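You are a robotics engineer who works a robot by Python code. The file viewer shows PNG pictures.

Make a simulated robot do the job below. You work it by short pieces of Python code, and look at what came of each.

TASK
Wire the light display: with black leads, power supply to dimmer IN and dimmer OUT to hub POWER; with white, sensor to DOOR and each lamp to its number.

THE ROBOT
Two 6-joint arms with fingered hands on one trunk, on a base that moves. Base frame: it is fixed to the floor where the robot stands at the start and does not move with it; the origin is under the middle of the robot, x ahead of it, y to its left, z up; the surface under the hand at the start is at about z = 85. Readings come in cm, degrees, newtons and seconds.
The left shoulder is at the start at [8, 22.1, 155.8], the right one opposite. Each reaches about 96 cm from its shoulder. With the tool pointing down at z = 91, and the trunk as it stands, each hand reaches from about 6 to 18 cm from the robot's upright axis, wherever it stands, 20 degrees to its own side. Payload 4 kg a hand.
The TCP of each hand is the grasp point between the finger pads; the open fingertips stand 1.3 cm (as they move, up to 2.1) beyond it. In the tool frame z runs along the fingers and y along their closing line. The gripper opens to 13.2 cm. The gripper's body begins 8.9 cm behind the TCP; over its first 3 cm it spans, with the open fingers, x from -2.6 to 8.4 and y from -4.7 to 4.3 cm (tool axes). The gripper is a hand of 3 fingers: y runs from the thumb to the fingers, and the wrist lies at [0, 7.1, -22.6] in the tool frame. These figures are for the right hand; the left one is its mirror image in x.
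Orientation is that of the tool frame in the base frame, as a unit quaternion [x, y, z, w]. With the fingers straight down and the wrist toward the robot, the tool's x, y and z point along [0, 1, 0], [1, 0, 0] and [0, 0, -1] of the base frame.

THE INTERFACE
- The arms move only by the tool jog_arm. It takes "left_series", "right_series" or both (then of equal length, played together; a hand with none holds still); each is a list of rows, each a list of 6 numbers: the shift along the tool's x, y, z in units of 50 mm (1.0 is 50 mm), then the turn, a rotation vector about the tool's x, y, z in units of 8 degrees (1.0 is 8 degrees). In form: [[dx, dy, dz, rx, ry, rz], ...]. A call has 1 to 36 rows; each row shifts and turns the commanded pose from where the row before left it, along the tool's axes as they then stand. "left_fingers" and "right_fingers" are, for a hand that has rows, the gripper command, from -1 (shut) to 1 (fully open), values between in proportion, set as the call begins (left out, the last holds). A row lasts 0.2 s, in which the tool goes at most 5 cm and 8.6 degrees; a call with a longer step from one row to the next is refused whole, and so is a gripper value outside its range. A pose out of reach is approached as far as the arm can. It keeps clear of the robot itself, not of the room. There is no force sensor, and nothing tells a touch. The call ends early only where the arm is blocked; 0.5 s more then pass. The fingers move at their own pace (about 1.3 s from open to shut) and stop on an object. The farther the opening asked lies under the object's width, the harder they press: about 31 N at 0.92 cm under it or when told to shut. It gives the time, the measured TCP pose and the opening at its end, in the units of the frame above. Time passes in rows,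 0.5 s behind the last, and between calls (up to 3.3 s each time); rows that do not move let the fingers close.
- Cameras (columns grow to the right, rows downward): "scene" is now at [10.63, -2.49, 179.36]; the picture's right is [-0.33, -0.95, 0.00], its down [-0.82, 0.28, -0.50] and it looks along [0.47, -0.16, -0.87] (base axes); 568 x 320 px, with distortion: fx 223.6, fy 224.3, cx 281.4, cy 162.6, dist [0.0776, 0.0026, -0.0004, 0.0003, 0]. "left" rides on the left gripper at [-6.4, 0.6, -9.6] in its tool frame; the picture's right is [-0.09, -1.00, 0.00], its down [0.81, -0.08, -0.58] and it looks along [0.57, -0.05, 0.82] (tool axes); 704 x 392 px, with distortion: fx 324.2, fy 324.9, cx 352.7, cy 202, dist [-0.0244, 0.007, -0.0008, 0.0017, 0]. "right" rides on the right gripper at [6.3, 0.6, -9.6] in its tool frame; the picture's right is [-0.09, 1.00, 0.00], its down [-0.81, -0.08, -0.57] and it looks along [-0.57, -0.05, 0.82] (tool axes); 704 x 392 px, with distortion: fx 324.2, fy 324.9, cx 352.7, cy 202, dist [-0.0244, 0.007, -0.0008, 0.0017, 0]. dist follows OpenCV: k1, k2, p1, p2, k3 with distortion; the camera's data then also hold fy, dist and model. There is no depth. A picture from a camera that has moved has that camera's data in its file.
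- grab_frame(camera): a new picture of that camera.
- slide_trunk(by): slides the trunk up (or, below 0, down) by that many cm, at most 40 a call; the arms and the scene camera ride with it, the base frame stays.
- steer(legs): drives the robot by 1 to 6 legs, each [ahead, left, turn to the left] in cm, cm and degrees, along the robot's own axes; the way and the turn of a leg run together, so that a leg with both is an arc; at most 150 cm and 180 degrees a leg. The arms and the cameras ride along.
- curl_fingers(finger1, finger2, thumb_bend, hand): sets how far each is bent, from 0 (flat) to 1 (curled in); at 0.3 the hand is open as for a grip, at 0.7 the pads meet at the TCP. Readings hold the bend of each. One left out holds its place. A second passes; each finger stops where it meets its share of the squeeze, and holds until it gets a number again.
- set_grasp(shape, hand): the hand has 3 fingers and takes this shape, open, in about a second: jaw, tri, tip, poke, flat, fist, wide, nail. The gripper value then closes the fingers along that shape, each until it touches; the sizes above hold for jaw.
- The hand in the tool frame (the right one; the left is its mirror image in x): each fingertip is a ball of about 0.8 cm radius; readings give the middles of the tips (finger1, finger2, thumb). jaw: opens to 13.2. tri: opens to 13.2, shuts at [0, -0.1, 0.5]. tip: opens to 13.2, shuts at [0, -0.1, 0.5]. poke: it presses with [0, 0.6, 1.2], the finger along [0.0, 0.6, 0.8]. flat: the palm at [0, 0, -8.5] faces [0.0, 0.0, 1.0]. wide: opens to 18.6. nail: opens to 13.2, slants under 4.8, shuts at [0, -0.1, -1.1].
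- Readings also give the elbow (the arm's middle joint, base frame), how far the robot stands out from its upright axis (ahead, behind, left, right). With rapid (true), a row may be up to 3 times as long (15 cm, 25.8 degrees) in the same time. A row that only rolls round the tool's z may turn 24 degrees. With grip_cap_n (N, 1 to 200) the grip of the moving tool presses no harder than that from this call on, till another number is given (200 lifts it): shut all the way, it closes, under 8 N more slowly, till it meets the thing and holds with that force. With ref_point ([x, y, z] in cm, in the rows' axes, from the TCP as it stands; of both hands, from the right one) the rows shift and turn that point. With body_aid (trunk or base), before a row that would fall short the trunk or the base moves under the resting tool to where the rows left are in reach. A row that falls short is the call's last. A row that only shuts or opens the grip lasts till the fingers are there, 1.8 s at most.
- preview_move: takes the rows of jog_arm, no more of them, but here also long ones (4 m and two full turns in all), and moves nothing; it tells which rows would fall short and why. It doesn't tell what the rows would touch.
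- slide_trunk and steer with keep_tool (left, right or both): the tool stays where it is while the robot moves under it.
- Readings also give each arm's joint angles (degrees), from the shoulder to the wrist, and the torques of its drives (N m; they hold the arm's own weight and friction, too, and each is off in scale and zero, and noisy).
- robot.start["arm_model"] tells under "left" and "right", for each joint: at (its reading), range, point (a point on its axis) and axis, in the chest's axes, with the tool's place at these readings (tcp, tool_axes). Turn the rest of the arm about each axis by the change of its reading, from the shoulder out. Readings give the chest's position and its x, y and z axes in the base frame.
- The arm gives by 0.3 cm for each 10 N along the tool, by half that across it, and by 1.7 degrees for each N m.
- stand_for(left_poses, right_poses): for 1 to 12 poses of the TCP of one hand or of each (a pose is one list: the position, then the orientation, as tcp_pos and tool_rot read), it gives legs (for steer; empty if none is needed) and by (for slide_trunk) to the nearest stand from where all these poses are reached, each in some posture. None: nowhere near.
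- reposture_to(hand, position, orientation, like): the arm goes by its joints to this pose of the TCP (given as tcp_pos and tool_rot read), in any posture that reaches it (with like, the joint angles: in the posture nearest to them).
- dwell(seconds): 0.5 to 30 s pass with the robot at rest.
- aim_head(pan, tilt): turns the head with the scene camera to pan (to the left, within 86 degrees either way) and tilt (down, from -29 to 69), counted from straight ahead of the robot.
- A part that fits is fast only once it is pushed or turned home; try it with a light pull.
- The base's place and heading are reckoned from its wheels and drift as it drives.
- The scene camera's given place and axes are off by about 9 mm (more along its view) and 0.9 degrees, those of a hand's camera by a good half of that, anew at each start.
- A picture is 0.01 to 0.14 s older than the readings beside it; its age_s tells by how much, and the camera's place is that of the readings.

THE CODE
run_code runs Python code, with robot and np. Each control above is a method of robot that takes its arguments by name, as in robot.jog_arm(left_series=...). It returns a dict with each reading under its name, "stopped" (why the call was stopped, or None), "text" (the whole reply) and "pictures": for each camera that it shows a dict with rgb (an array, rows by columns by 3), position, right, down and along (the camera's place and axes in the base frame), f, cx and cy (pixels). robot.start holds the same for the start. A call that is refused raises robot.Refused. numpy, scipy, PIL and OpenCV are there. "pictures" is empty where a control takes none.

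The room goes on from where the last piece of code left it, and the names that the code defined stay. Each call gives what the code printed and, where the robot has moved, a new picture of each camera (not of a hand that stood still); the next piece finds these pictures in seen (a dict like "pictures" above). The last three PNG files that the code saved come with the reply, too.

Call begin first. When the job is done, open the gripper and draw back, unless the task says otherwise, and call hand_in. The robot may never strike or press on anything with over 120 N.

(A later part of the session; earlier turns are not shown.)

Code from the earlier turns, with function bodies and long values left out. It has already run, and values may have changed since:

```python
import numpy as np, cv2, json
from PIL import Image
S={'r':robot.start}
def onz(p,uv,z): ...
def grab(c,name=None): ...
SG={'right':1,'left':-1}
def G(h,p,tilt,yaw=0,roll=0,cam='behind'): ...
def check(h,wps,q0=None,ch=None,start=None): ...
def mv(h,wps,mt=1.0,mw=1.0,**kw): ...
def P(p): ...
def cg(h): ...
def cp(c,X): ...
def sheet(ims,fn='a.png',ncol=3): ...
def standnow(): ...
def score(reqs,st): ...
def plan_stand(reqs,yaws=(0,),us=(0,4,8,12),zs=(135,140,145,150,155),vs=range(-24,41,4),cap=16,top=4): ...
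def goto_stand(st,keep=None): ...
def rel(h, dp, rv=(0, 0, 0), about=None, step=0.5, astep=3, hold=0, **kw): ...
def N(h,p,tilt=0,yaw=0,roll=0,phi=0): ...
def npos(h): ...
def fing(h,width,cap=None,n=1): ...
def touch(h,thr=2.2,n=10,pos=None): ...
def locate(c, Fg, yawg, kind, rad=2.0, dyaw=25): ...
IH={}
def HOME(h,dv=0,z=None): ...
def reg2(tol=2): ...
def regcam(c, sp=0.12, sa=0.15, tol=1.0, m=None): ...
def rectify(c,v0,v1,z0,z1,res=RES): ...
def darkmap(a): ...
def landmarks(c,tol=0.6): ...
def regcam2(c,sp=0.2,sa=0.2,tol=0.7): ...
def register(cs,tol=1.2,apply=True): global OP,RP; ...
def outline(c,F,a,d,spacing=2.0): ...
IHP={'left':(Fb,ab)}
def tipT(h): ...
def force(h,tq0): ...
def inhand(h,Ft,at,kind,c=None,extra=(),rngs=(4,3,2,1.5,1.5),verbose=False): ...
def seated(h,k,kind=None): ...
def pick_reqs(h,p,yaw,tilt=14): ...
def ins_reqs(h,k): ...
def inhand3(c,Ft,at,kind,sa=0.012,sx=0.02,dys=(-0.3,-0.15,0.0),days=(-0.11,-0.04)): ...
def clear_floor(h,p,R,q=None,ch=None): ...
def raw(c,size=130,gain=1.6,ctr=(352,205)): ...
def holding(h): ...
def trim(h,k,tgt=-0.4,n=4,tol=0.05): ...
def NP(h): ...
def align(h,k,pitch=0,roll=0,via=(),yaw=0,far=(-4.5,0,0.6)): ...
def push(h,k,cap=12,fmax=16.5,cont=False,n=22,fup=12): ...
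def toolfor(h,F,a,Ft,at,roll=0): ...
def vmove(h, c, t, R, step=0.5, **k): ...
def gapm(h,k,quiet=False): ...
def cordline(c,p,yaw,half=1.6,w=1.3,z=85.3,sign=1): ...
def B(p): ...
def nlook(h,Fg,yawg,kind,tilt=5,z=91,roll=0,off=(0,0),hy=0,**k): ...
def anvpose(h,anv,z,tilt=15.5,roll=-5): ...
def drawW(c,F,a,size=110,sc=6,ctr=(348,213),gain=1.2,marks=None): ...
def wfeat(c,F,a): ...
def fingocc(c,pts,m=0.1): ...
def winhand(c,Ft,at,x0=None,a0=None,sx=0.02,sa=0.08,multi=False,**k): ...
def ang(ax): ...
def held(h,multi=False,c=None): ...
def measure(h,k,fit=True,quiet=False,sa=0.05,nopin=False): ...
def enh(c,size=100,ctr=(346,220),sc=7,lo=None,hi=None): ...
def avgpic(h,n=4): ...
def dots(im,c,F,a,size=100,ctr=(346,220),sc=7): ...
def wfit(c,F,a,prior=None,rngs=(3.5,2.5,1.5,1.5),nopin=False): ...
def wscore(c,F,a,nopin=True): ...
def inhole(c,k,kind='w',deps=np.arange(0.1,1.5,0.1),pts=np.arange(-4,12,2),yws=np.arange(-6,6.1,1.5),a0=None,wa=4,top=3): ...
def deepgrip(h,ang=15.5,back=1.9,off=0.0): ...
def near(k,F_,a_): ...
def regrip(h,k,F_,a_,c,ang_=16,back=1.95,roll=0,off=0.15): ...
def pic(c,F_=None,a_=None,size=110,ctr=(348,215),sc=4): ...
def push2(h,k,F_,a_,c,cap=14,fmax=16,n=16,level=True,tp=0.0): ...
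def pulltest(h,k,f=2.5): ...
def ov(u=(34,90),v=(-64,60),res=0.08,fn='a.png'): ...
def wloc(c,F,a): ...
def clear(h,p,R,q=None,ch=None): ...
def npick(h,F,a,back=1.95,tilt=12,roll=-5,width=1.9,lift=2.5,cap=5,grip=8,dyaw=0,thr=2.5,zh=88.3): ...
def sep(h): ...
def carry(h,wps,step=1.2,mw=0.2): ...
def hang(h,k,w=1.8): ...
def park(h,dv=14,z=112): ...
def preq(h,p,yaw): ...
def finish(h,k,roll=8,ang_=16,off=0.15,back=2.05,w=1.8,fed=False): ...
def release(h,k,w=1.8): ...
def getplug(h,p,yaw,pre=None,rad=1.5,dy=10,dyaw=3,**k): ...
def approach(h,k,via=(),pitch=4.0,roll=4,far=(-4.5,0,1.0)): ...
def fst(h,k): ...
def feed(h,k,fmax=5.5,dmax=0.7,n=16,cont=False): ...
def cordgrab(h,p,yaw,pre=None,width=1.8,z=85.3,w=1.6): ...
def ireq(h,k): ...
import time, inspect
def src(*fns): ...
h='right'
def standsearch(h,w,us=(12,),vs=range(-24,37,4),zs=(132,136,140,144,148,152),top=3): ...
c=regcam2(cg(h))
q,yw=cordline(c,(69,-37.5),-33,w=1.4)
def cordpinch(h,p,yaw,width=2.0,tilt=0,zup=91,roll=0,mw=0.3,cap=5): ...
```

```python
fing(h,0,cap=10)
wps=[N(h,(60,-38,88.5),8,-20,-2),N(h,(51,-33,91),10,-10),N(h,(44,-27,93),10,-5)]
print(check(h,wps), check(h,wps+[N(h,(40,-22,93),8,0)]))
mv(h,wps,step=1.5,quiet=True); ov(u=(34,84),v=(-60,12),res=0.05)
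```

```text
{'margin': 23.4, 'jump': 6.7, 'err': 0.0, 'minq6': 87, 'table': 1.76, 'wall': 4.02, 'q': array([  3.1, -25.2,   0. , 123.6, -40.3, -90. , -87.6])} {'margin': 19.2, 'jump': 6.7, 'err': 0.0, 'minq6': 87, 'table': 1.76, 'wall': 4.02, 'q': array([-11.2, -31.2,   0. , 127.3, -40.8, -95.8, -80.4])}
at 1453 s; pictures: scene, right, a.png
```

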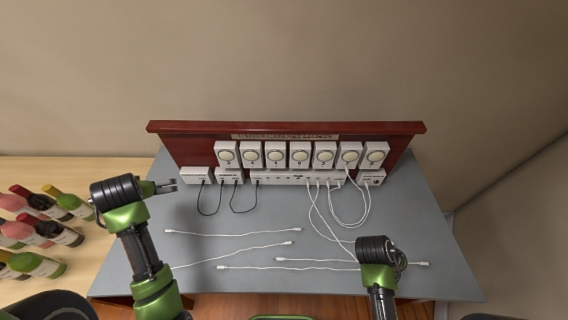

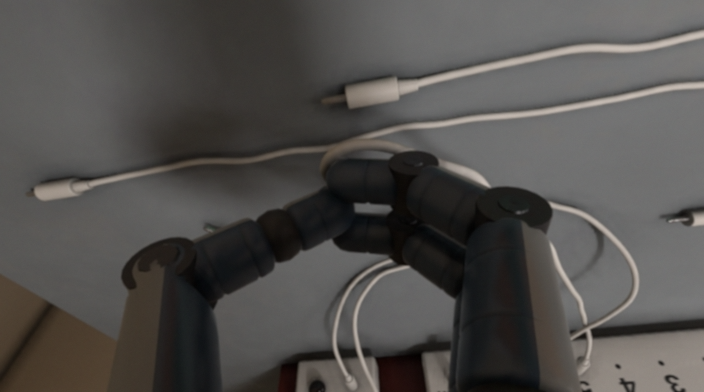

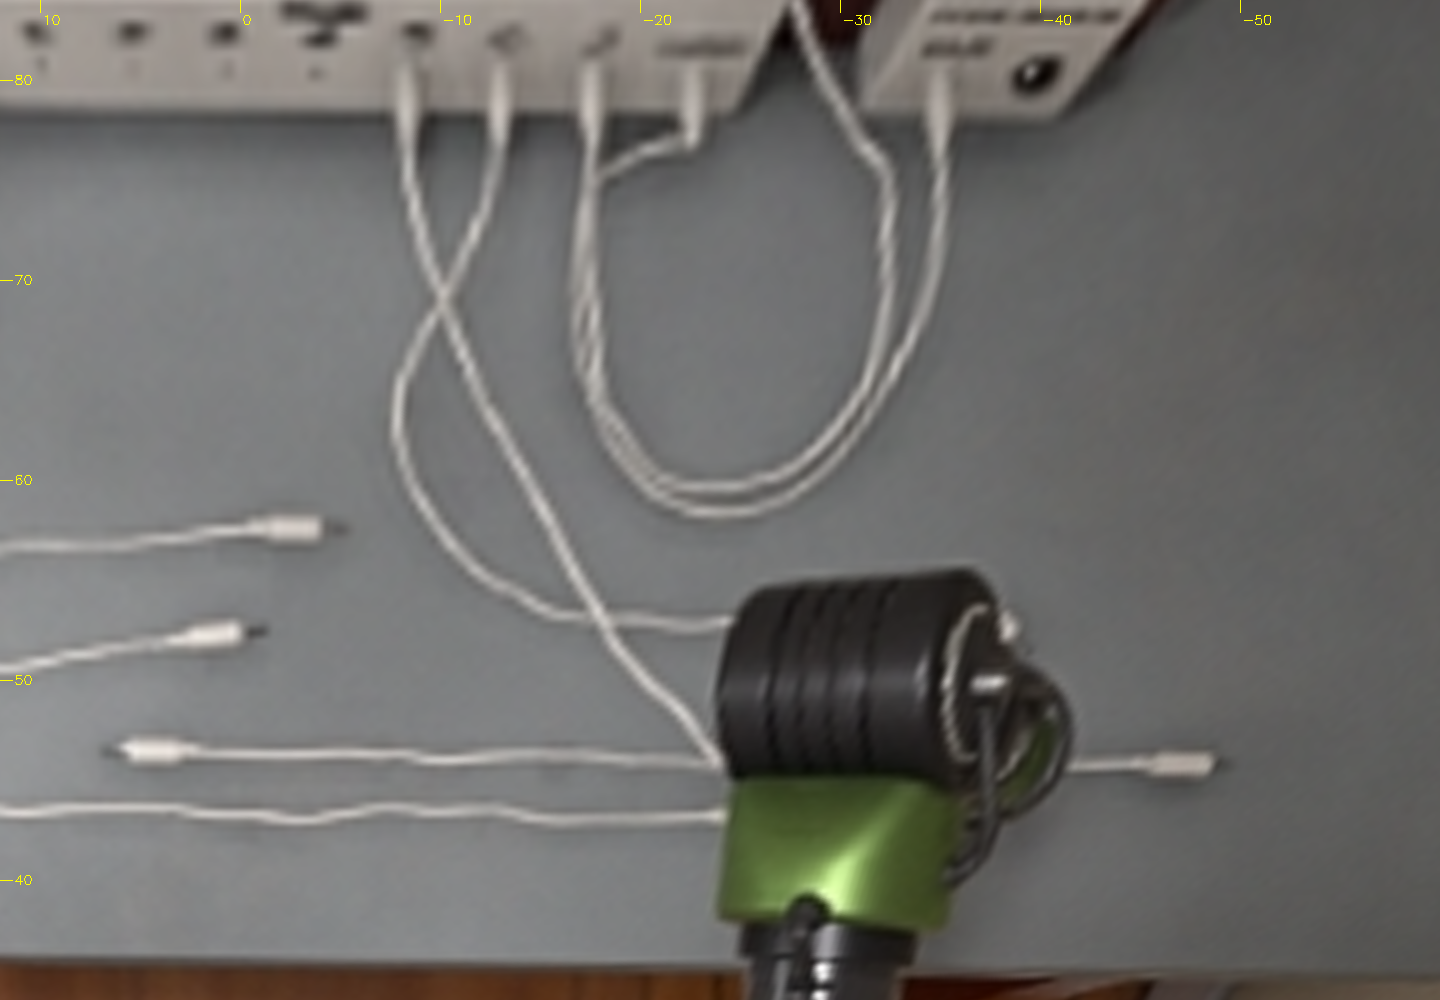

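```python
wps=[N(h,(47,-30,99),10,-15),N(h,(55,-38,99),10,-35),N(h,(62,-42,96),8,-42),N(h,(61.5,-41.5,90.5),6,-45),N(h,(58.5,-38.8,87),4,-45)]
print(check(h,wps))
mv(h,wps,step=1.2,quiet=True); c=cg(h)
```

```text
{'margin': 5.3, 'jump': 8.1, 'err': 0.0, 'minq6': 94, 'table': 0.98, 'wall': 6.62, 'q': array([  18.4,   12. ,    0. ,   77.3,  -38. , -103.5,  -66.5])}
Traceback (most recent call last):
  File "code261", line 3, in <module>
    mv(h,wps,step=1.2,quiet=True); c=cg(h)
    ~~^^^^^^^^^^^^^^^^^^^^^^^^^^^
  File "code24", line 32, in mv
    if c['margin']<1 or c['err']>0.1 or c['jump']>35 or c['table']<mt or c['wall']<mw: raise RuntimeError('path check failed %s'%c)
                                                                                       ^^^^^^^^^^^^^^^^^^^^^^^^^^^^^^^^^^^^^^^^^^^^
RuntimeError: path check failed {'margin': 5.3, 'jump': 8.1, 'err': 0.0, 'minq6': 94, 'table': 0.98, 'wall': 6.62, 'q': array([  18.4,   12. ,    0. ,   77.3,  -38. , -103.5,  -66.5])}
at 1453 s; pictures: none, as the robot has not moved
```

```python
mv(h,wps,step=1.2,quiet=True,mt=0.5); c=cg(h); Image.fromarray(c['rgb']).save('b.png')
rel(h,(0,0,-0.6)); fing(h,1.8,cap=30); rel(h,(0,0,8),step=2)
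```

```text
at 1464 s; pictures: scene, right, b.png
```

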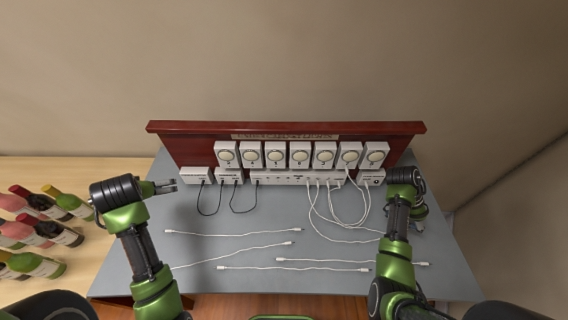

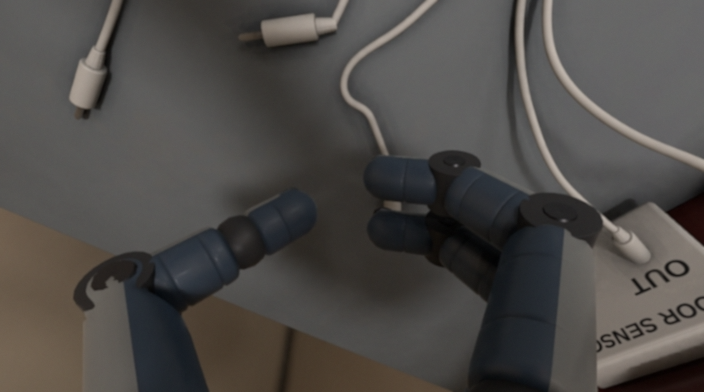

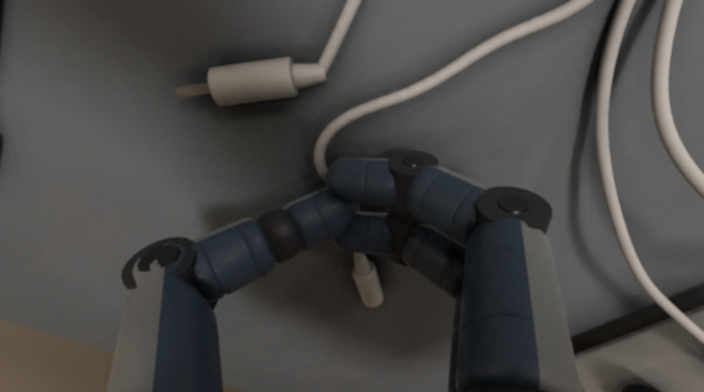

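```python
mv(h,[N(h,(63,-41,92),7,-28)],quiet=True,fing=-1+2.3/6.6); c=regcam2(cg(h)); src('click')
F,a=locate(c,(66.5,-42.5),-28,'w',rad=2.5,dyaw=20); print(S['fit'])
sheet([pic(c,F,a,ctr=tuple(cp(c,F-a)[0].astype(int)),size=90,sc=5)],'b.png',1); ov(u=(44,84),v=(-50,5),res=0.05)
```

```text
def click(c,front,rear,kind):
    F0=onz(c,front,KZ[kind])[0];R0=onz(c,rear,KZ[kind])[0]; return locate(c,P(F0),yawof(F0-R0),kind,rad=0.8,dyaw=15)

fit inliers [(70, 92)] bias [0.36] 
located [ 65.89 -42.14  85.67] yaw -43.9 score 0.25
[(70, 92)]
at 1466 s; pictures: scene, right, b.png, a.png
```

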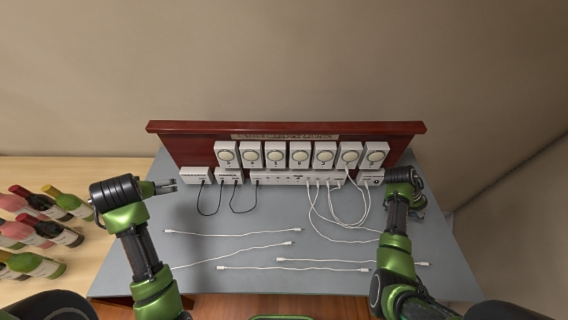

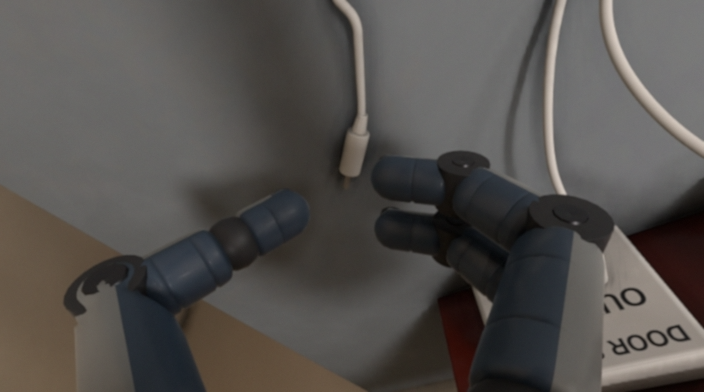

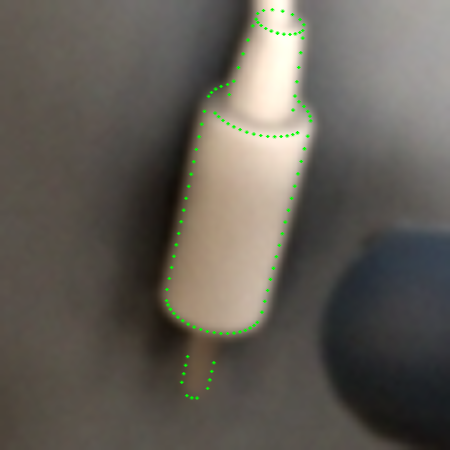

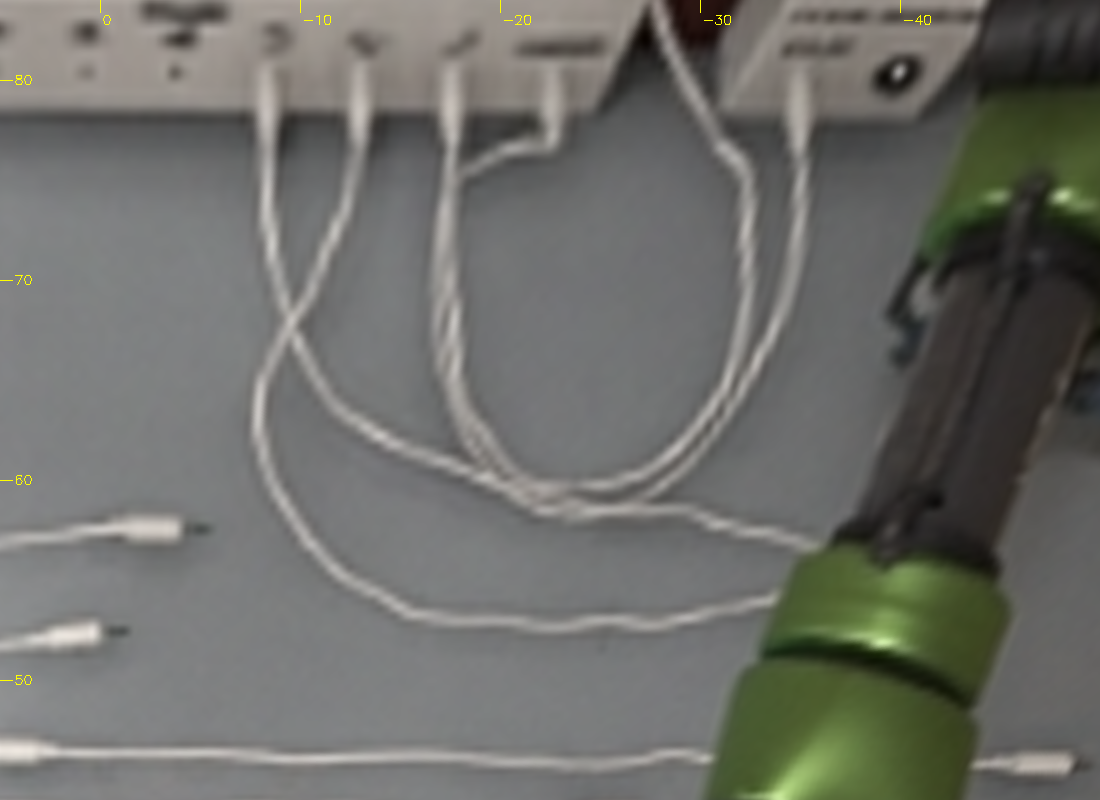

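```python
print(score(preq(h,(64.5,-40.8),-41),standnow()),score(ireq(h,'L5'),standnow()))
ok=getplug(h,(65.9,-42.1),-43.9,rad=1.0)
```

```text
12.949437853241818 28.415634189444134
fit inliers [(79, 102)] bias [0.4] 
located [ 65.78 -42.45  85.67] yaw -43.8 score 0.24
touch 3 [ 64.45 -41.2   86.02] 4.0
pre [-1.76 -0.23 -0.48] [-0.99 -0.05  0.12] lifted [-1.73 -0.17 -0.42] [-0.98 -0.07  0.16] [(57, 76)] [4, 16, 11, 5, 5, 6, 3, 3, 4] [[1.16, 1.08, -1.06], [-1.11, 1.11, -1.03], [0.0, -1.22, -1.21]]
sep 2.32
at 1474 s; pictures: scene, right, a.png
```

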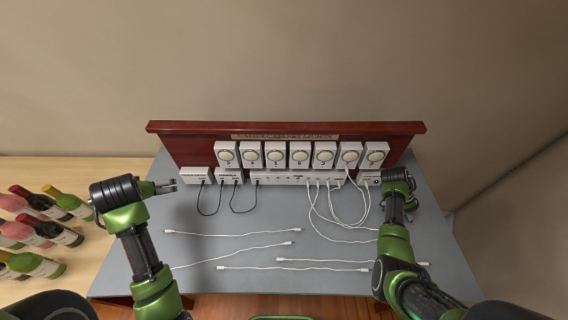

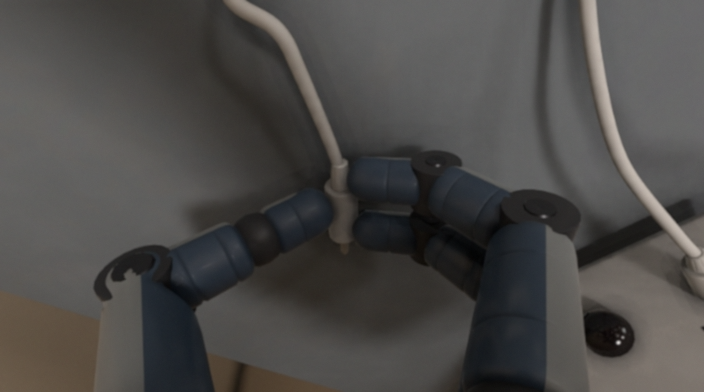

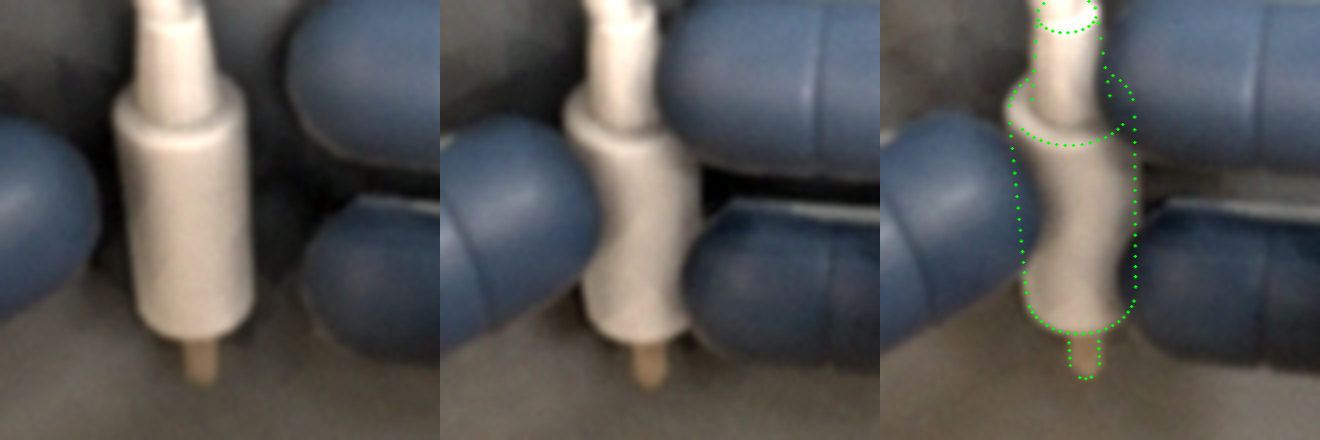

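```python
carry(h,[N(h,(61,-37,92),10,-30),N(h,(58,-31,98),12,-15),N(h,(60,-29,103),13,0),N(h,(66,-30,102),13,3)],step=1.0)
c=cg(h); sheet([pic(c,size=120,ctr=(348,215),sc=4)],'b.png',1); p=grab('scene'); Image.fromarray(p['rgb'][140:280,270:450]).resize((1080,840),Image.LANCZOS).save('a.png')
```

```text
sep [2.32, 2.16, 2.16, 2.08]
at 1482 s; pictures: scene, right, b.png, a.png
```

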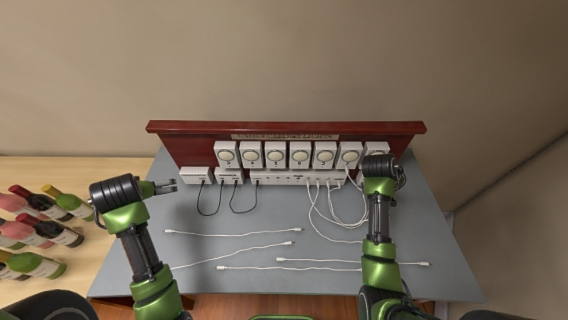

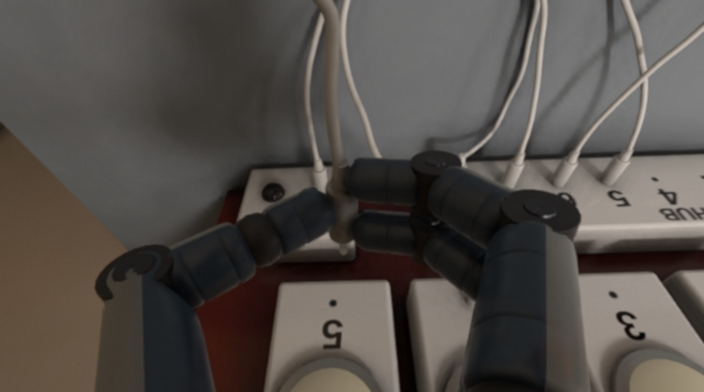

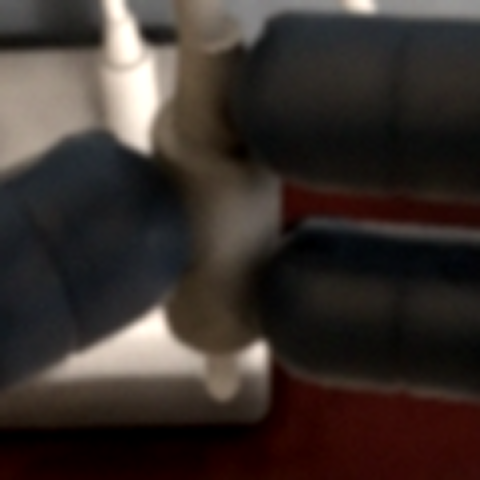

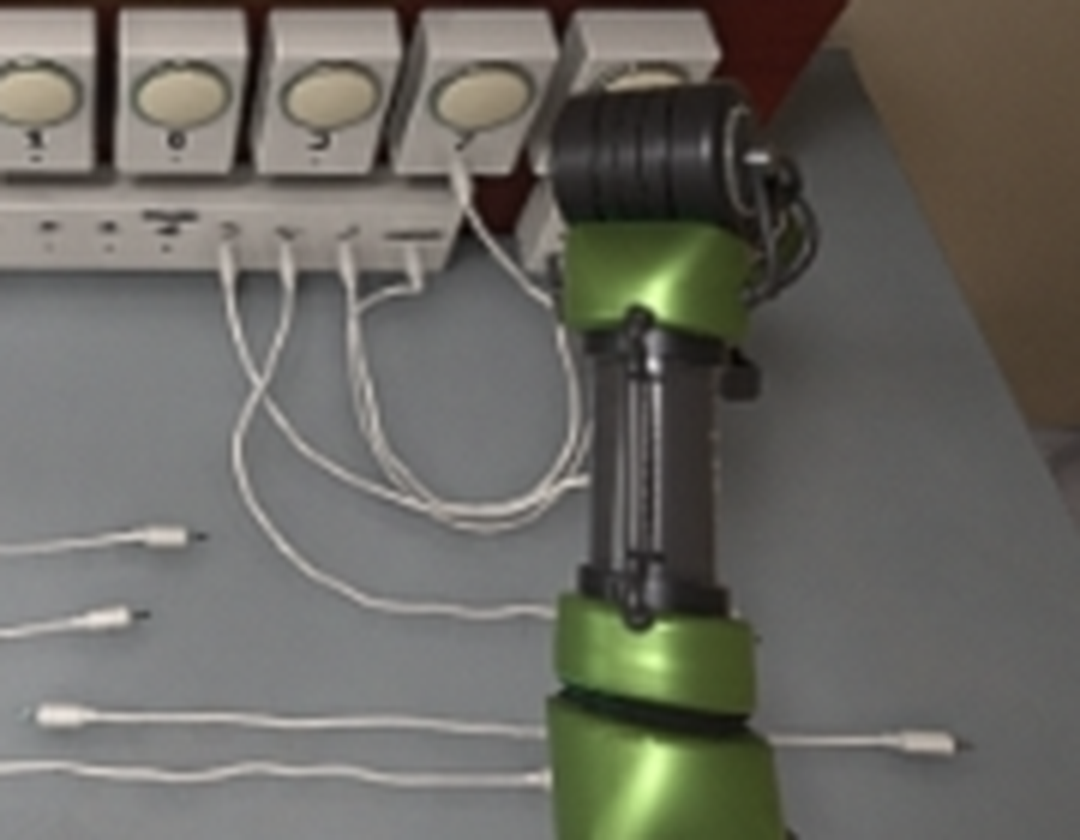

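```python
print(S['r'][h+'_fingertips'])
Ft,at,_=IH[h]; Ft,at,Fw,aw=winhand(c,Ft,at,x0=IHP[h][0],a0=IHP[h][1],multi=True,sa=0.1); print(Ft,at,S['fit'],S['grp'])
sheet([pic(c,Fw,aw,size=120,ctr=(348,215),sc=4)],'a.png',1)
carry(h,[N(h,(69,-30.5,101.5),13,3)],step=0.6); print(S['r'][h+'_fingertips'])
carry(h,[N(h,(71.5,-31,101.5),13,3)],step=0.6); print(S['r'][h+'_fingertips'])
```

```text
[[1.16, 1.08, -1.06], [-1.22, 0.95, -1.06], [-0.02, -1.06, -1.25]]
[-1.73 -0.19 -0.45] [-0.98 -0.08  0.16] [(56, 72)] [9, 14, 9, 4, 3, 7, 3, 2, 5]
sep [2.08]
[[1.16, 1.08, -1.06], [-1.22, 0.95, -1.06], [-0.02, -1.06, -1.25]]
sep [2.08]
[[1.16, 1.08, -1.06], [-1.22, 0.95, -1.06], [-0.02, -1.06, -1.25]]
at 1485 s; pictures: scene, right, a.png
```

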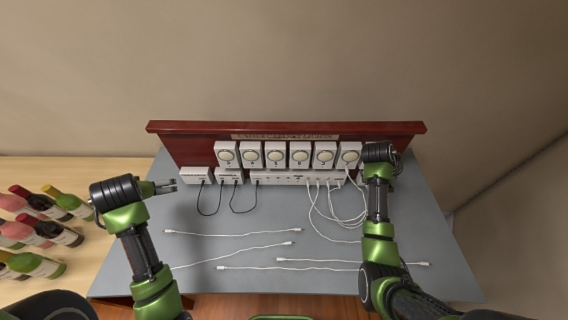

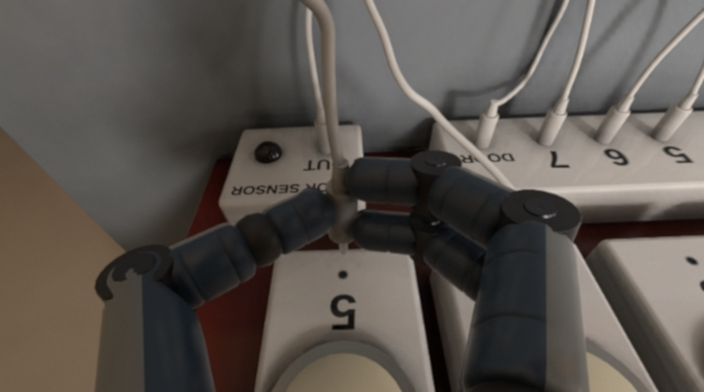

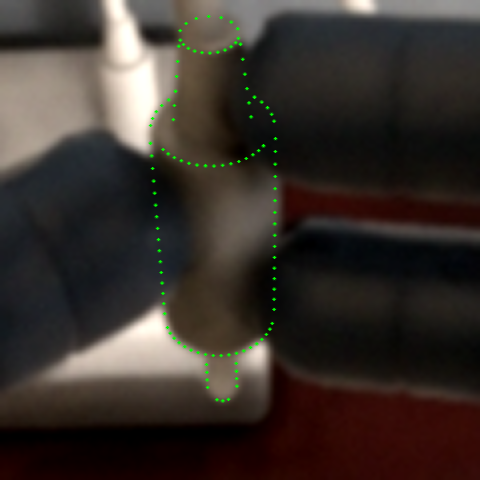

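```python
ok=approach(h,'L5',via=[],pitch=4,roll=0,far=(-3,0,0.7)); print(ok)
```

```text
sep [2.08, 2.08]
tip-hole [-1.91  0.07  0.33] yaw -0.7 pitch 4.0 Ft [-1.73 -0.21 -0.45] [-0.98 -0.09  0.16] [(42, 62)] [8, 12, 7, 3, 4, 0, 0, 3, 5] lm 12 rms 0.07
tip-hole [-0.73  0.09  0.52] yaw 0.9 pitch 3.5 Ft [-1.73 -0.16 -0.43] [-0.98 -0.07  0.17] [(48, 68)] [9, 13, 8, 6, 5, 1, 1, 3, 2] lm 11 rms 0.05
clear 0.91 5
False
at 1487 s; pictures: scene, right, b.png
```

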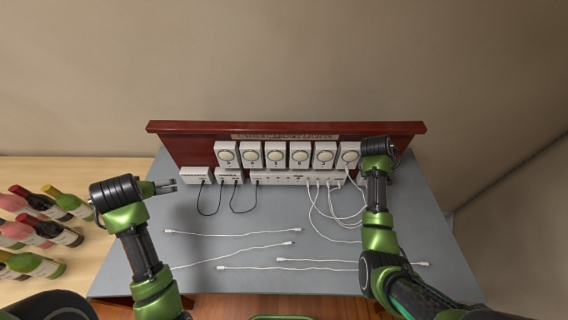

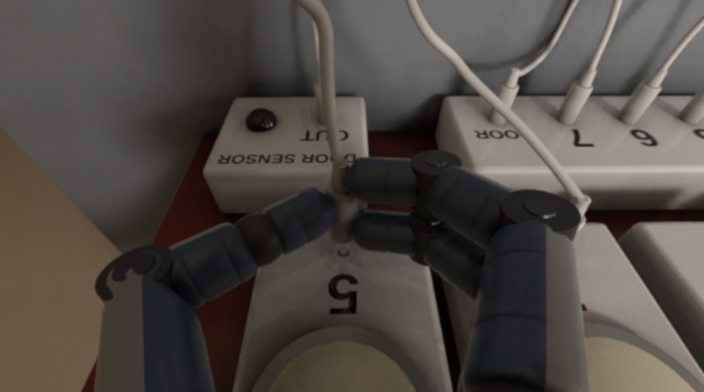

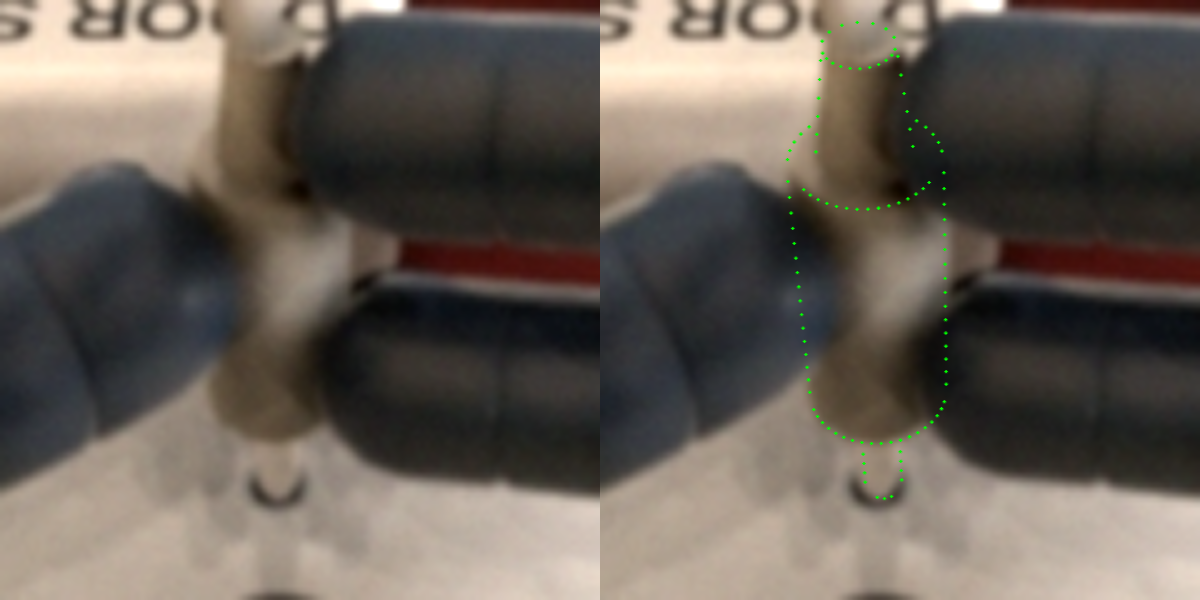

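```python
Ft,at,_=IH[h]; Ft=Ft.copy(); Ft[1]=-0.19; at=at.copy(); at[1]=-0.08; at/=np.linalg.norm(at); IH[h]=(Ft,at,'w')
rel(h,(0,0,0),(0,-2,0),about=tipT(h)); measure(h,'L5',fit=False)
ok=finish(h,'L5',roll=2,ang_=18)
```

```text
tip-hole [-0.74  0.04  0.44] yaw 0.2 pitch 5.3 Ft [-1.73 -0.19 -0.43] [-0.98 -0.08  0.16] [(48, 68)] [9, 13, 8, 6, 5, 1, 1, 3, 2] lm 11 rms 0.07
e [-0.33 -0.05  0.04] F [0. 0. 0.] yaw 0.2 pitch 5.4 clear 0.63 lm 12 sep 2.23
e [-0.1  -0.04  0.06] F [-0.1 -0.8 -0.3] yaw 0.2 pitch 5.4 clear 0.41 lm 11 sep 2.23
e [ 0.11  0.06 -0.01] F [ 1.3 -1.  -1.1] yaw 0.2 pitch 5.4 clear 0.18 lm 11 sep 2.15
e [0.2  0.06 0.03] F [-2.7 -0.7 -0.3] yaw 0.2 pitch 5.4 clear 0.13 lm 11 sep 2.15
e [ 0.25  0.   -0.01] F [-3.7 -0.6 -0.7] yaw 0.2 pitch 5.4 clear 0.08 lm 11 sep 2.10
e [0.37 0.01 0.01] F [-7.1 -1.  -0.5] yaw 0.2 pitch 5.4 clear 0.10 lm 11 sep 2.10
e [ 0.42 -0.03  0.1 ] F [-6.2 -0.6 -0.9] yaw 0.2 pitch 5.3 clear 0.18 lm 12 sep 2.15
e [ 0.45 -0.01  0.16] F [-5.5 -1.3 -2.5] yaw 0.2 pitch 5.4 clear 0.24 lm 12 sep 2.09
e [ 0.58 -0.01  0.25] F [-1.8 -1.1 -1.6] yaw 0.2 pitch 5.4 clear 0.31 lm 11 sep 2.09
inhole gap 0.64 yaw -1.0 pitch 7.0 [(58, 95)] [13, 13, 7, 3, 13, 0, 0, 2, 7] Ft [-1.84 -0.21 -0.22] [-0.99 -0.1   0.14] lm 11
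inhole gap 0.76 yaw -0.3 pitch 4.8 [(62, 97)] [12, 17, 7, 8, 15, 0, 0, 3, 0] Ft [-1.74 -0.14 -0.43] [-0.93 -0.08  0.35] lm 10
inhole gap 0.74 yaw 0.3 pitch 5.9 [(65, 92)] [12, 16, 4, 8, 17, 0, 0, 2, 6] Ft [-2.03 -0.1  -0.47] [-0.95 -0.08  0.29] lm 11
inhole gap 0.74 yaw 0.7 pitch 2.7 [(37, 65)] [6, 13, 7, 5, 3, 0, 0, 1, 2] Ft [-2.01 -0.1  -0.46] [-0.94 -0.07  0.34] lm 11
[[1.2, 1.0, -1.19], [-1.23, 1.19, -1.14], [-0.11, -1.07, -1.29]]
gap 0.64 off [-0.06 -0.02] yaw 0.2 pitch 0.5 F [0. 0. 0.] clear 0.82 lm 11
gap 0.52 off [-0.03 -0.02] yaw 0.2 pitch 0.5 F [-2.3  0.4  0.4] clear 0.71 lm 12
gap 0.42 off [-0.07 -0.01] yaw 0.2 pitch 0.5 F [-4.2  0.1 -0.5] clear 0.60 lm 11
gap 0.30 off [-0.04 -0.01] yaw 0.2 pitch 0.5 F [-5.8 -0.6 -1.5] clear 0.49 lm 12
gap -0.04 off [-0.04 -0.02] yaw 0.2 pitch 0.5 F [-4.4  0.  -1.1] clear 0.18 lm 12
gap -0.14 off [-0.06 -0.03] yaw 0.2 pitch 0.5 F [-6.9  0.8 -1.4] clear 0.12 lm 12
gap -0.17 off [-0.06 -0.03] yaw 0.2 pitch 0.4 F [-10.    1.2  -0.9] clear 0.09 lm 12
gap -0.20 off [-0.04 -0.04] yaw 0.1 pitch 0.4 F [-13.2  -0.6  -2.5] clear 0.06 lm 12
inhole gap -0.01 yaw -0.2 pitch -0.1 [(41, 68)] [7, 9, 8, 4, 9, 0, 0, 1, 3] Ft [-1.85 -0.07 -0.57] [-0.93 -0.07  0.35] lm 12
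HOME
pull: gap -0.08 F [ 3.8 -0.1 -2.1]
inhole gap 0.21 yaw -0.7 pitch -2.4 [(62, 88)] [11, 5, 6, 9, 22, 0, 0, 3, 6] Ft [-1.57  0.06 -0.62] [-0.92 -0.08  0.39] lm 13
inhole gap -0.06 yaw -0.7 pitch 0.8 [(57, 96)] [12, 16, 4, 6, 11, 0, 0, 3, 5] Ft [-1.8  -0.03  1.83] [-0.94 -0.08  0.34] lm 12
DONE L5
at 1513 s; pictures: scene, right, a.png
```

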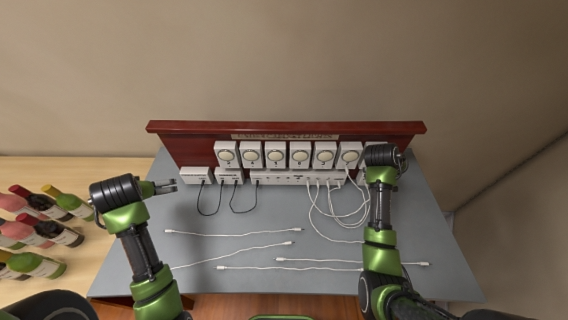

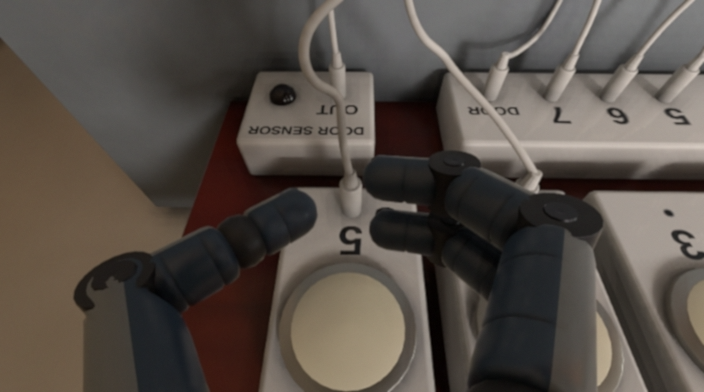

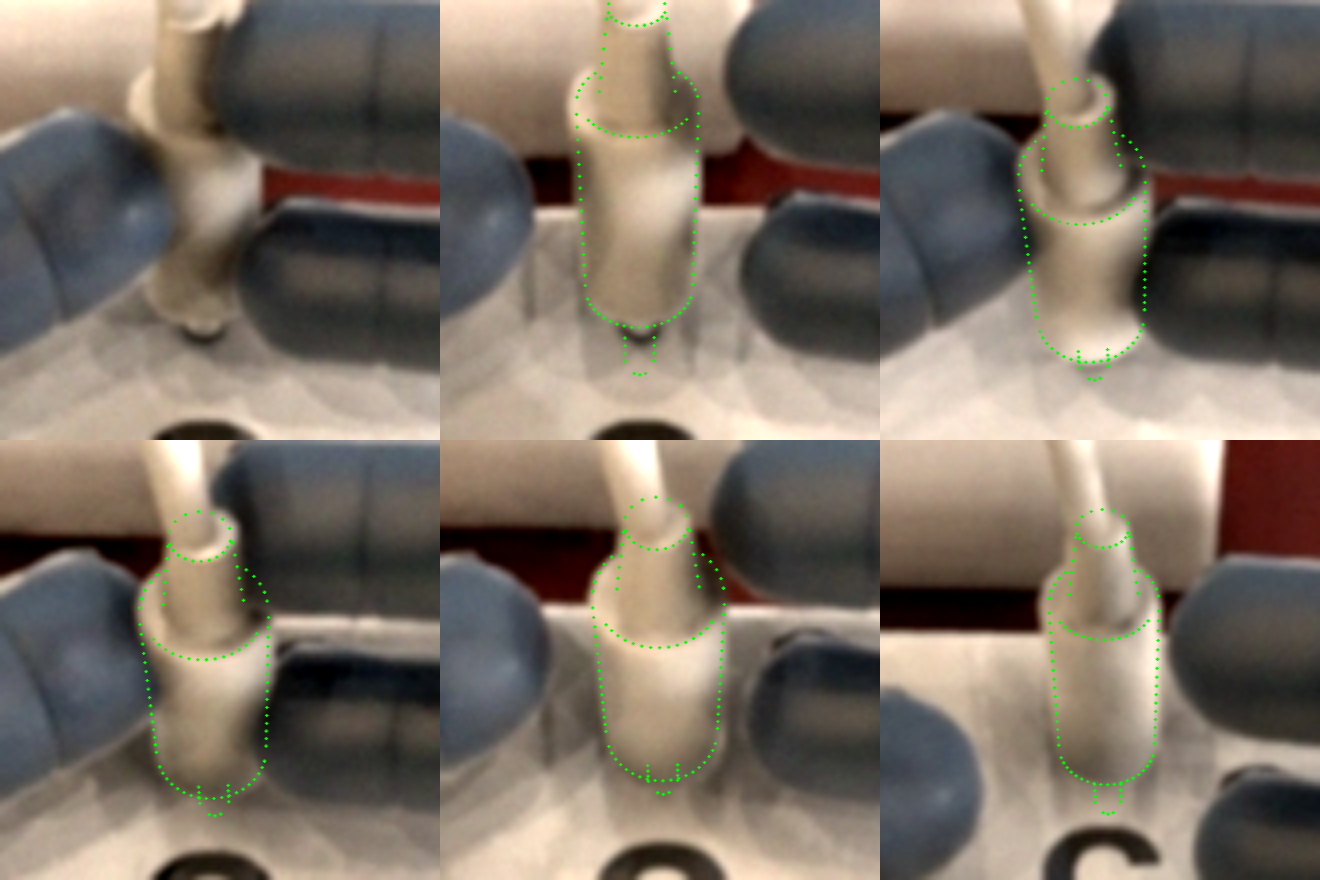

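```python
rel(h,(-6,0,5),step=2.5); park(h,dv=10,z=110)
st=plan_stand(preq(h,(57.6,-1.8),-87)+ireq(h,'H4'),us=(4,8,12),zs=(140,144,148,152,156),vs=range(20,37,4),cap=14)
print(S['r']['stands out'],P(np.array(S['r']['left_elbow'])) if 'left_elbow' in S['r'] else [k for k in S['r']])
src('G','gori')
p=grab('scene')
for px in [(90,218),(75,243),(58,272),(52,192),(20,195)]: print(px,P(onz(p,px,85)[0]),P(onz(p,px,105)[0]),P(onz(p,px,115)[0]))
```

```text
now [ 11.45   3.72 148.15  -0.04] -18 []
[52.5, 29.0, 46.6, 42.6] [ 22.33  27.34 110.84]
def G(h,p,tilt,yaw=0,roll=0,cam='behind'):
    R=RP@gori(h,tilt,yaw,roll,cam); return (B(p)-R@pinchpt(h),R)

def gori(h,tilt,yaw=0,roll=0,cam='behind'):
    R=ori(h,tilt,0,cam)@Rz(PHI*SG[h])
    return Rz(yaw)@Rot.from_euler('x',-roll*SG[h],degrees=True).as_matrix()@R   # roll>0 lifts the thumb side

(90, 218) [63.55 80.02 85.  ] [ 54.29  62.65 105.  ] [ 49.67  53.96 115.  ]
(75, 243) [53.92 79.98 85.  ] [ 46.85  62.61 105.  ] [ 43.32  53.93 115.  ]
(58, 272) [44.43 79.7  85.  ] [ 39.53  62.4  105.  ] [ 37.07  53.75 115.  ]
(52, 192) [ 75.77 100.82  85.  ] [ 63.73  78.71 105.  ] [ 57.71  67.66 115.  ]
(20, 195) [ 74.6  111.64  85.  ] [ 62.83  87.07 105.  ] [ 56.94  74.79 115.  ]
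at 1515 s; pictures: scene, right
```

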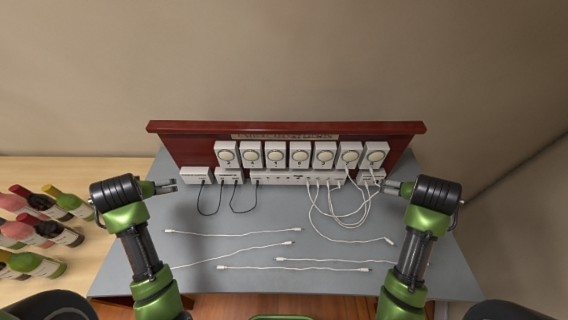

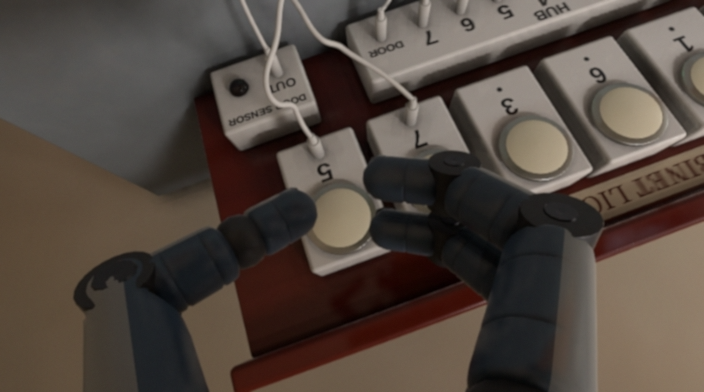

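```python
def best(reqs,us=(4,8,12),vs=range(-24,37,4),zs=(140,146,152,158),yaws=(0,),top=4):
    o=[(round(score(reqs,(u,v,z,y))),(u,v,z,y)) for u in us for v in vs for z in zs for y in yaws]; o.sort(reverse=True); return o[:top]
t0=time.time()
print('R W5r',best(preq('right',(57.6,-1.8),-87),vs=(28,32,36,40),yaws=(0,-10,-20)))
print('R W5r+H4',best(preq('right',(57.6,-1.8),-87)+ireq('right','H4'),vs=(20,28,32,36),yaws=(-10,-20)))
print('R W5l',best(preq('right',(57.6,47.5),93),us=(8,12),vs=(24,28,32,36)))
print('R W5l+H4',best(preq('right',(57.6,47.5),93)+ireq('right','H4'),us=(8,12),vs=(24,28,32,36)))
print('R W8l+H4',best(preq('right',(44,25),93)+ireq('right','H4'),us=(4,8,12),vs=range(8,37,4)))
print('L W5r',best(preq('left',(57.6,-1.8),-93),us=(8,12),vs=range(-24,10,4)))
print('L W5r+H4',best(preq('left',(57.6,-1.8),-93)+ireq('left','H4'),us=(8,12),vs=range(-24,10,4)))
print(time.time()-t0)
```

```text
R W5r [(5, (8, 36, 158, 0)), (4, (12, 40, 158, 0)), (4, (12, 36, 158, -10)), (2, (12, 32, 158, -10))]
R W5r+H4 [(-7, (12, 28, 152, -20)), (-7, (8, 28, 152, -10)), (-8, (12, 36, 152, -10)), (-8, (8, 32, 152, -10))]
R W5l [(47, (12, 28, 146, 0)), (43, (12, 36, 152, 0)), (43, (12, 32, 146, 0)), (43, (8, 24, 140, 0))]
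R W5l+H4 [(39, (12, 36, 146, 0)), (38, (12, 32, 152, 0)), (38, (8, 32, 146, 0)), (37, (12, 36, 152, 0))]
R W8l+H4 [(37, (12, 24, 152, 0)), (35, (12, 28, 152, 0)), (34, (12, 20, 152, 0)), (32, (12, 32, 152, 0))]
L W5r [(41, (12, 8, 152, 0)), (38, (8, 8, 152, 0)), (37, (12, 8, 146, 0)), (36, (12, 4, 152, 0))]
L W5r+H4 [(17, (12, -8, 152, 0)), (14, (12, -8, 146, 0)), (13, (12, -4, 146, 0)), (13, (8, -8, 146, 0))]
6.056182861328125
at 1515 s; pictures: none, as the robot has not moved
```

```python
print(check('left',[HOME('left',dv=12,z=122)]))
park('left',dv=12,z=122); print(S['r']['stands out'],P(np.array(S['r']['left_elbow'])))
goto_stand((11.5,32,149,0)); register([cg('right')],tol=1.5); ov(u=(34,84),v=(-30,70),res=0.06)
```

```text
{'margin': -0.4, 'jump': 5.2, 'err': 0.0, 'minq6': 95, 'table': 19.61, 'wall': 16.74, 'q': array([  22.6,   14.7,    0. ,  139.1,  -15.4, -115.4, -105.3])}
Traceback (most recent call last):
  File "code271", line 2, in <module>
    park('left',dv=12,z=122); print(S['r']['stands out'],P(np.array(S['r']['left_elbow'])))
    ~~~~^^^^^^^^^^^^^^^^^^^^
  File "code213", line 3, in park
    def park(h,dv=14,z=112): home(h,dv=dv,z=z)
                             ~~~~^^^^^^^^^^^^^
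  File "code49", line 5, in home
    mv(h,list(via)+[HOME(h,**k)],quiet=True)
    ~~^^^^^^^^^^^^^^^^^^^^^^^^^^^^^^^^^^^^^^
  File "code24", line 32, in mv
    if c['margin']<1 or c['err']>0.1 or c['jump']>35 or c['table']<mt or c['wall']<mw: raise RuntimeError('path check failed %s'%c)
                                                                                       ^^^^^^^^^^^^^^^^^^^^^^^^^^^^^^^^^^^^^^^^^^^^
RuntimeError: path check failed {'margin': -0.4, 'jump': 5.2, 'err': 0.0, 'minq6': 95, 'table': 19.61, 'wall': 16.74, 'q': array([  22.6,   14.7,    0. ,  139.1,  -15.4, -115.4, -105.3])}
at 1515 s; pictures: none, as the robot has not moved
```

```python
def hipark(h,dv=12,dz=-27,du=52,tilt=62):
    s=standnow(); w=G(h,(s[0]+du,s[1]-SG[h]*(24+dv),s[2]+dz),tilt,12*SG[h]); mv(h,[w],quiet=True)
s=standnow(); print(check('left',[G('left',(s[0]+52,s[1]+36,s[2]-27),62,-12)]))
hipark('left'); print(S['r']['stands out'],P(np.array(S['r']['left_elbow'])),npos('left'))
goto_stand((11.5,32,149,0)); register([cg('right')],tol=1.5); ov(u=(34,84),v=(-30,70),res=0.06)
```

```text
{'margin': 4.9, 'jump': 3.7, 'err': 0.0, 'minq6': 90, 'table': 23.51, 'wall': 16.32, 'q': array([ 25.1,  -0.5,   0. , 142.1,  -7.8, -89.6, -84.5])}
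[52.9, 29.0, 44.7, 42.6] [ 22.04  26.71 110.72] [ 62.46  40.34 122.27]
stand [ 11.56  32.27 148.23  -0.01] [52.9, 29.0, 44.8, 42.5]
register n [36] d [-0.02 -0.21 -0.09  0.09] rms 0.16
at 1519 s; pictures: scene, right, left, a.png
```

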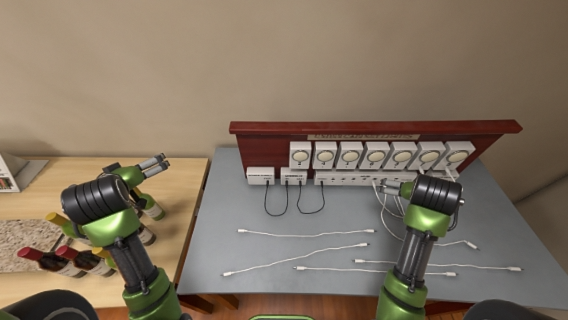

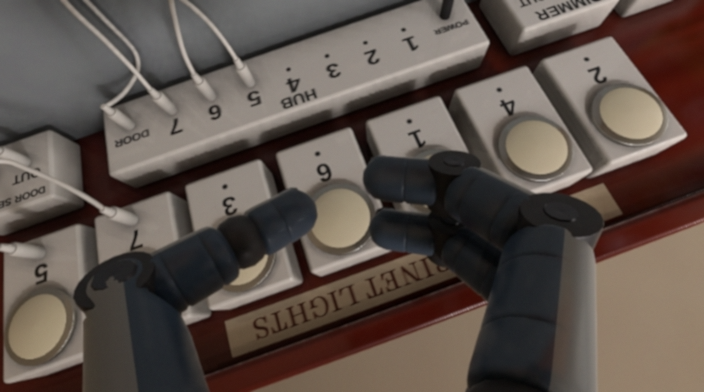

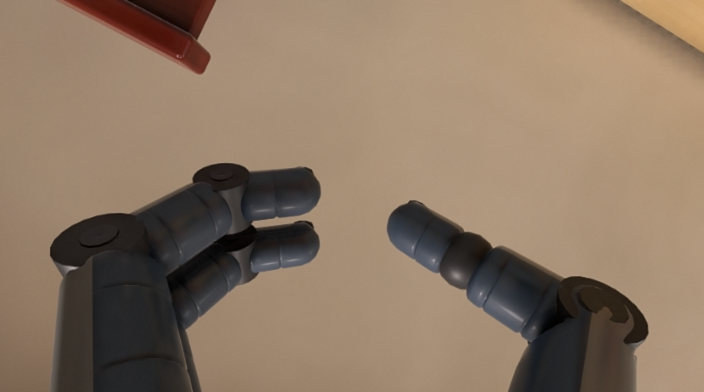

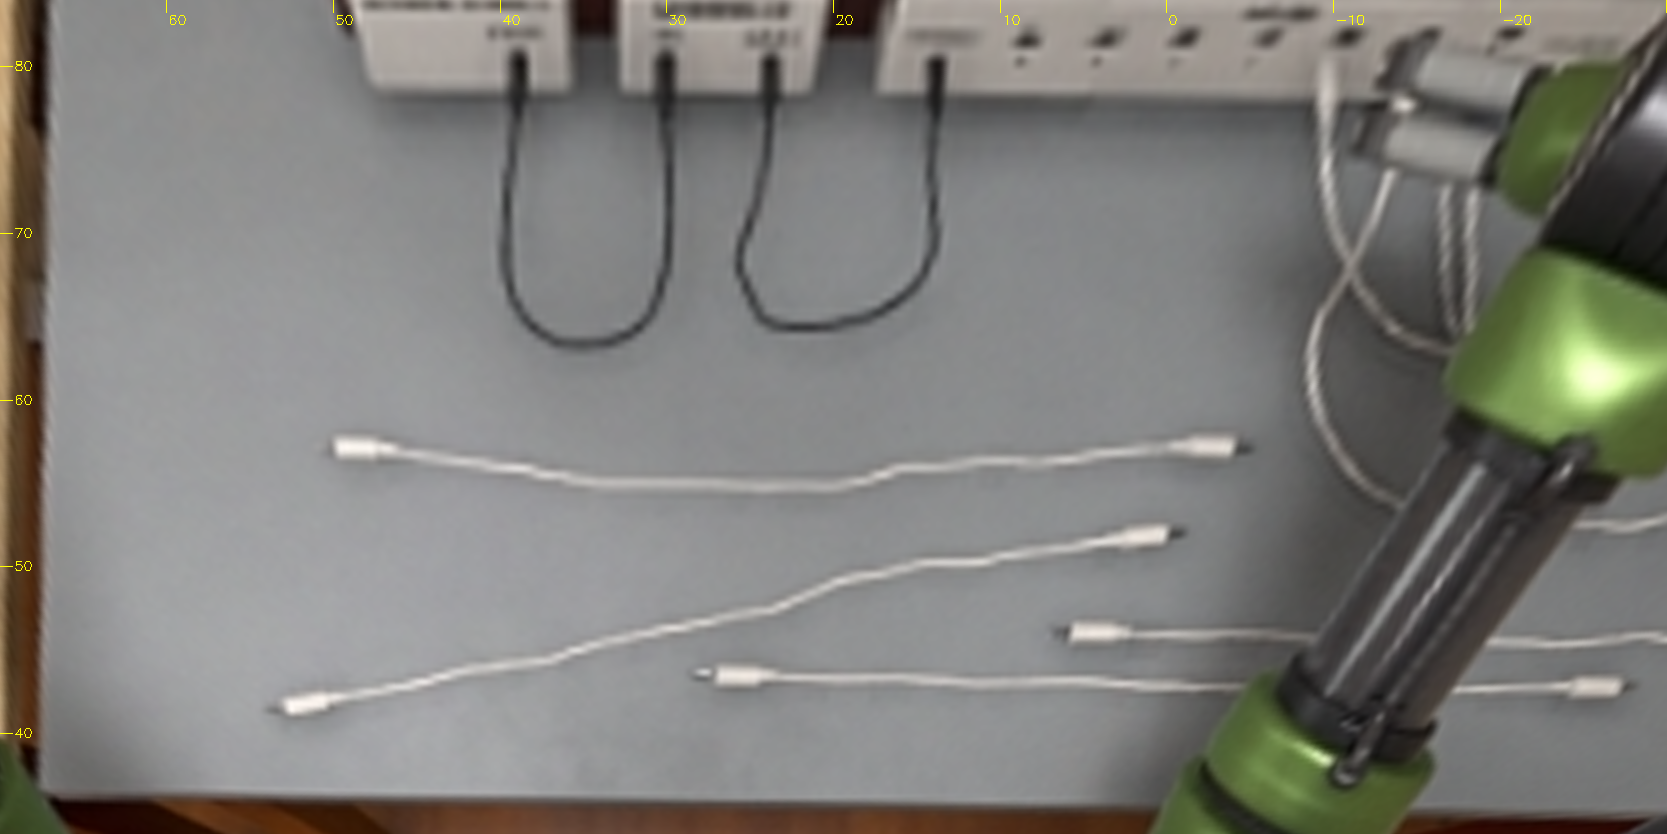

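```python
h='right'
ok=getplug(h,(57.3,50),89,pre=[N(h,(56,20,103),20,40),N(h,(56,42,99),12,75)])
```

```text
fit inliers [(58, 103)] bias [0.17] 
located [57.01 50.19 85.67] yaw 88.6 score 0.23
touch 5 [56.92 48.1  85.97] 3.6
pre [-1.87 -0.17 -0.48] [-0.99 -0.06  0.13] lifted [-1.85 -0.17 -0.45] [-0.98 -0.09  0.17] [(52, 68)] [13, 12, 5, 5, 8, 4, 2, 3, 0] [[1.21, 1.07, -1.08], [-1.17, 1.13, -1.09], [-0.02, -1.08, -1.3]]
sep 2.18
at 1534 s; pictures: scene, right, a.png
```

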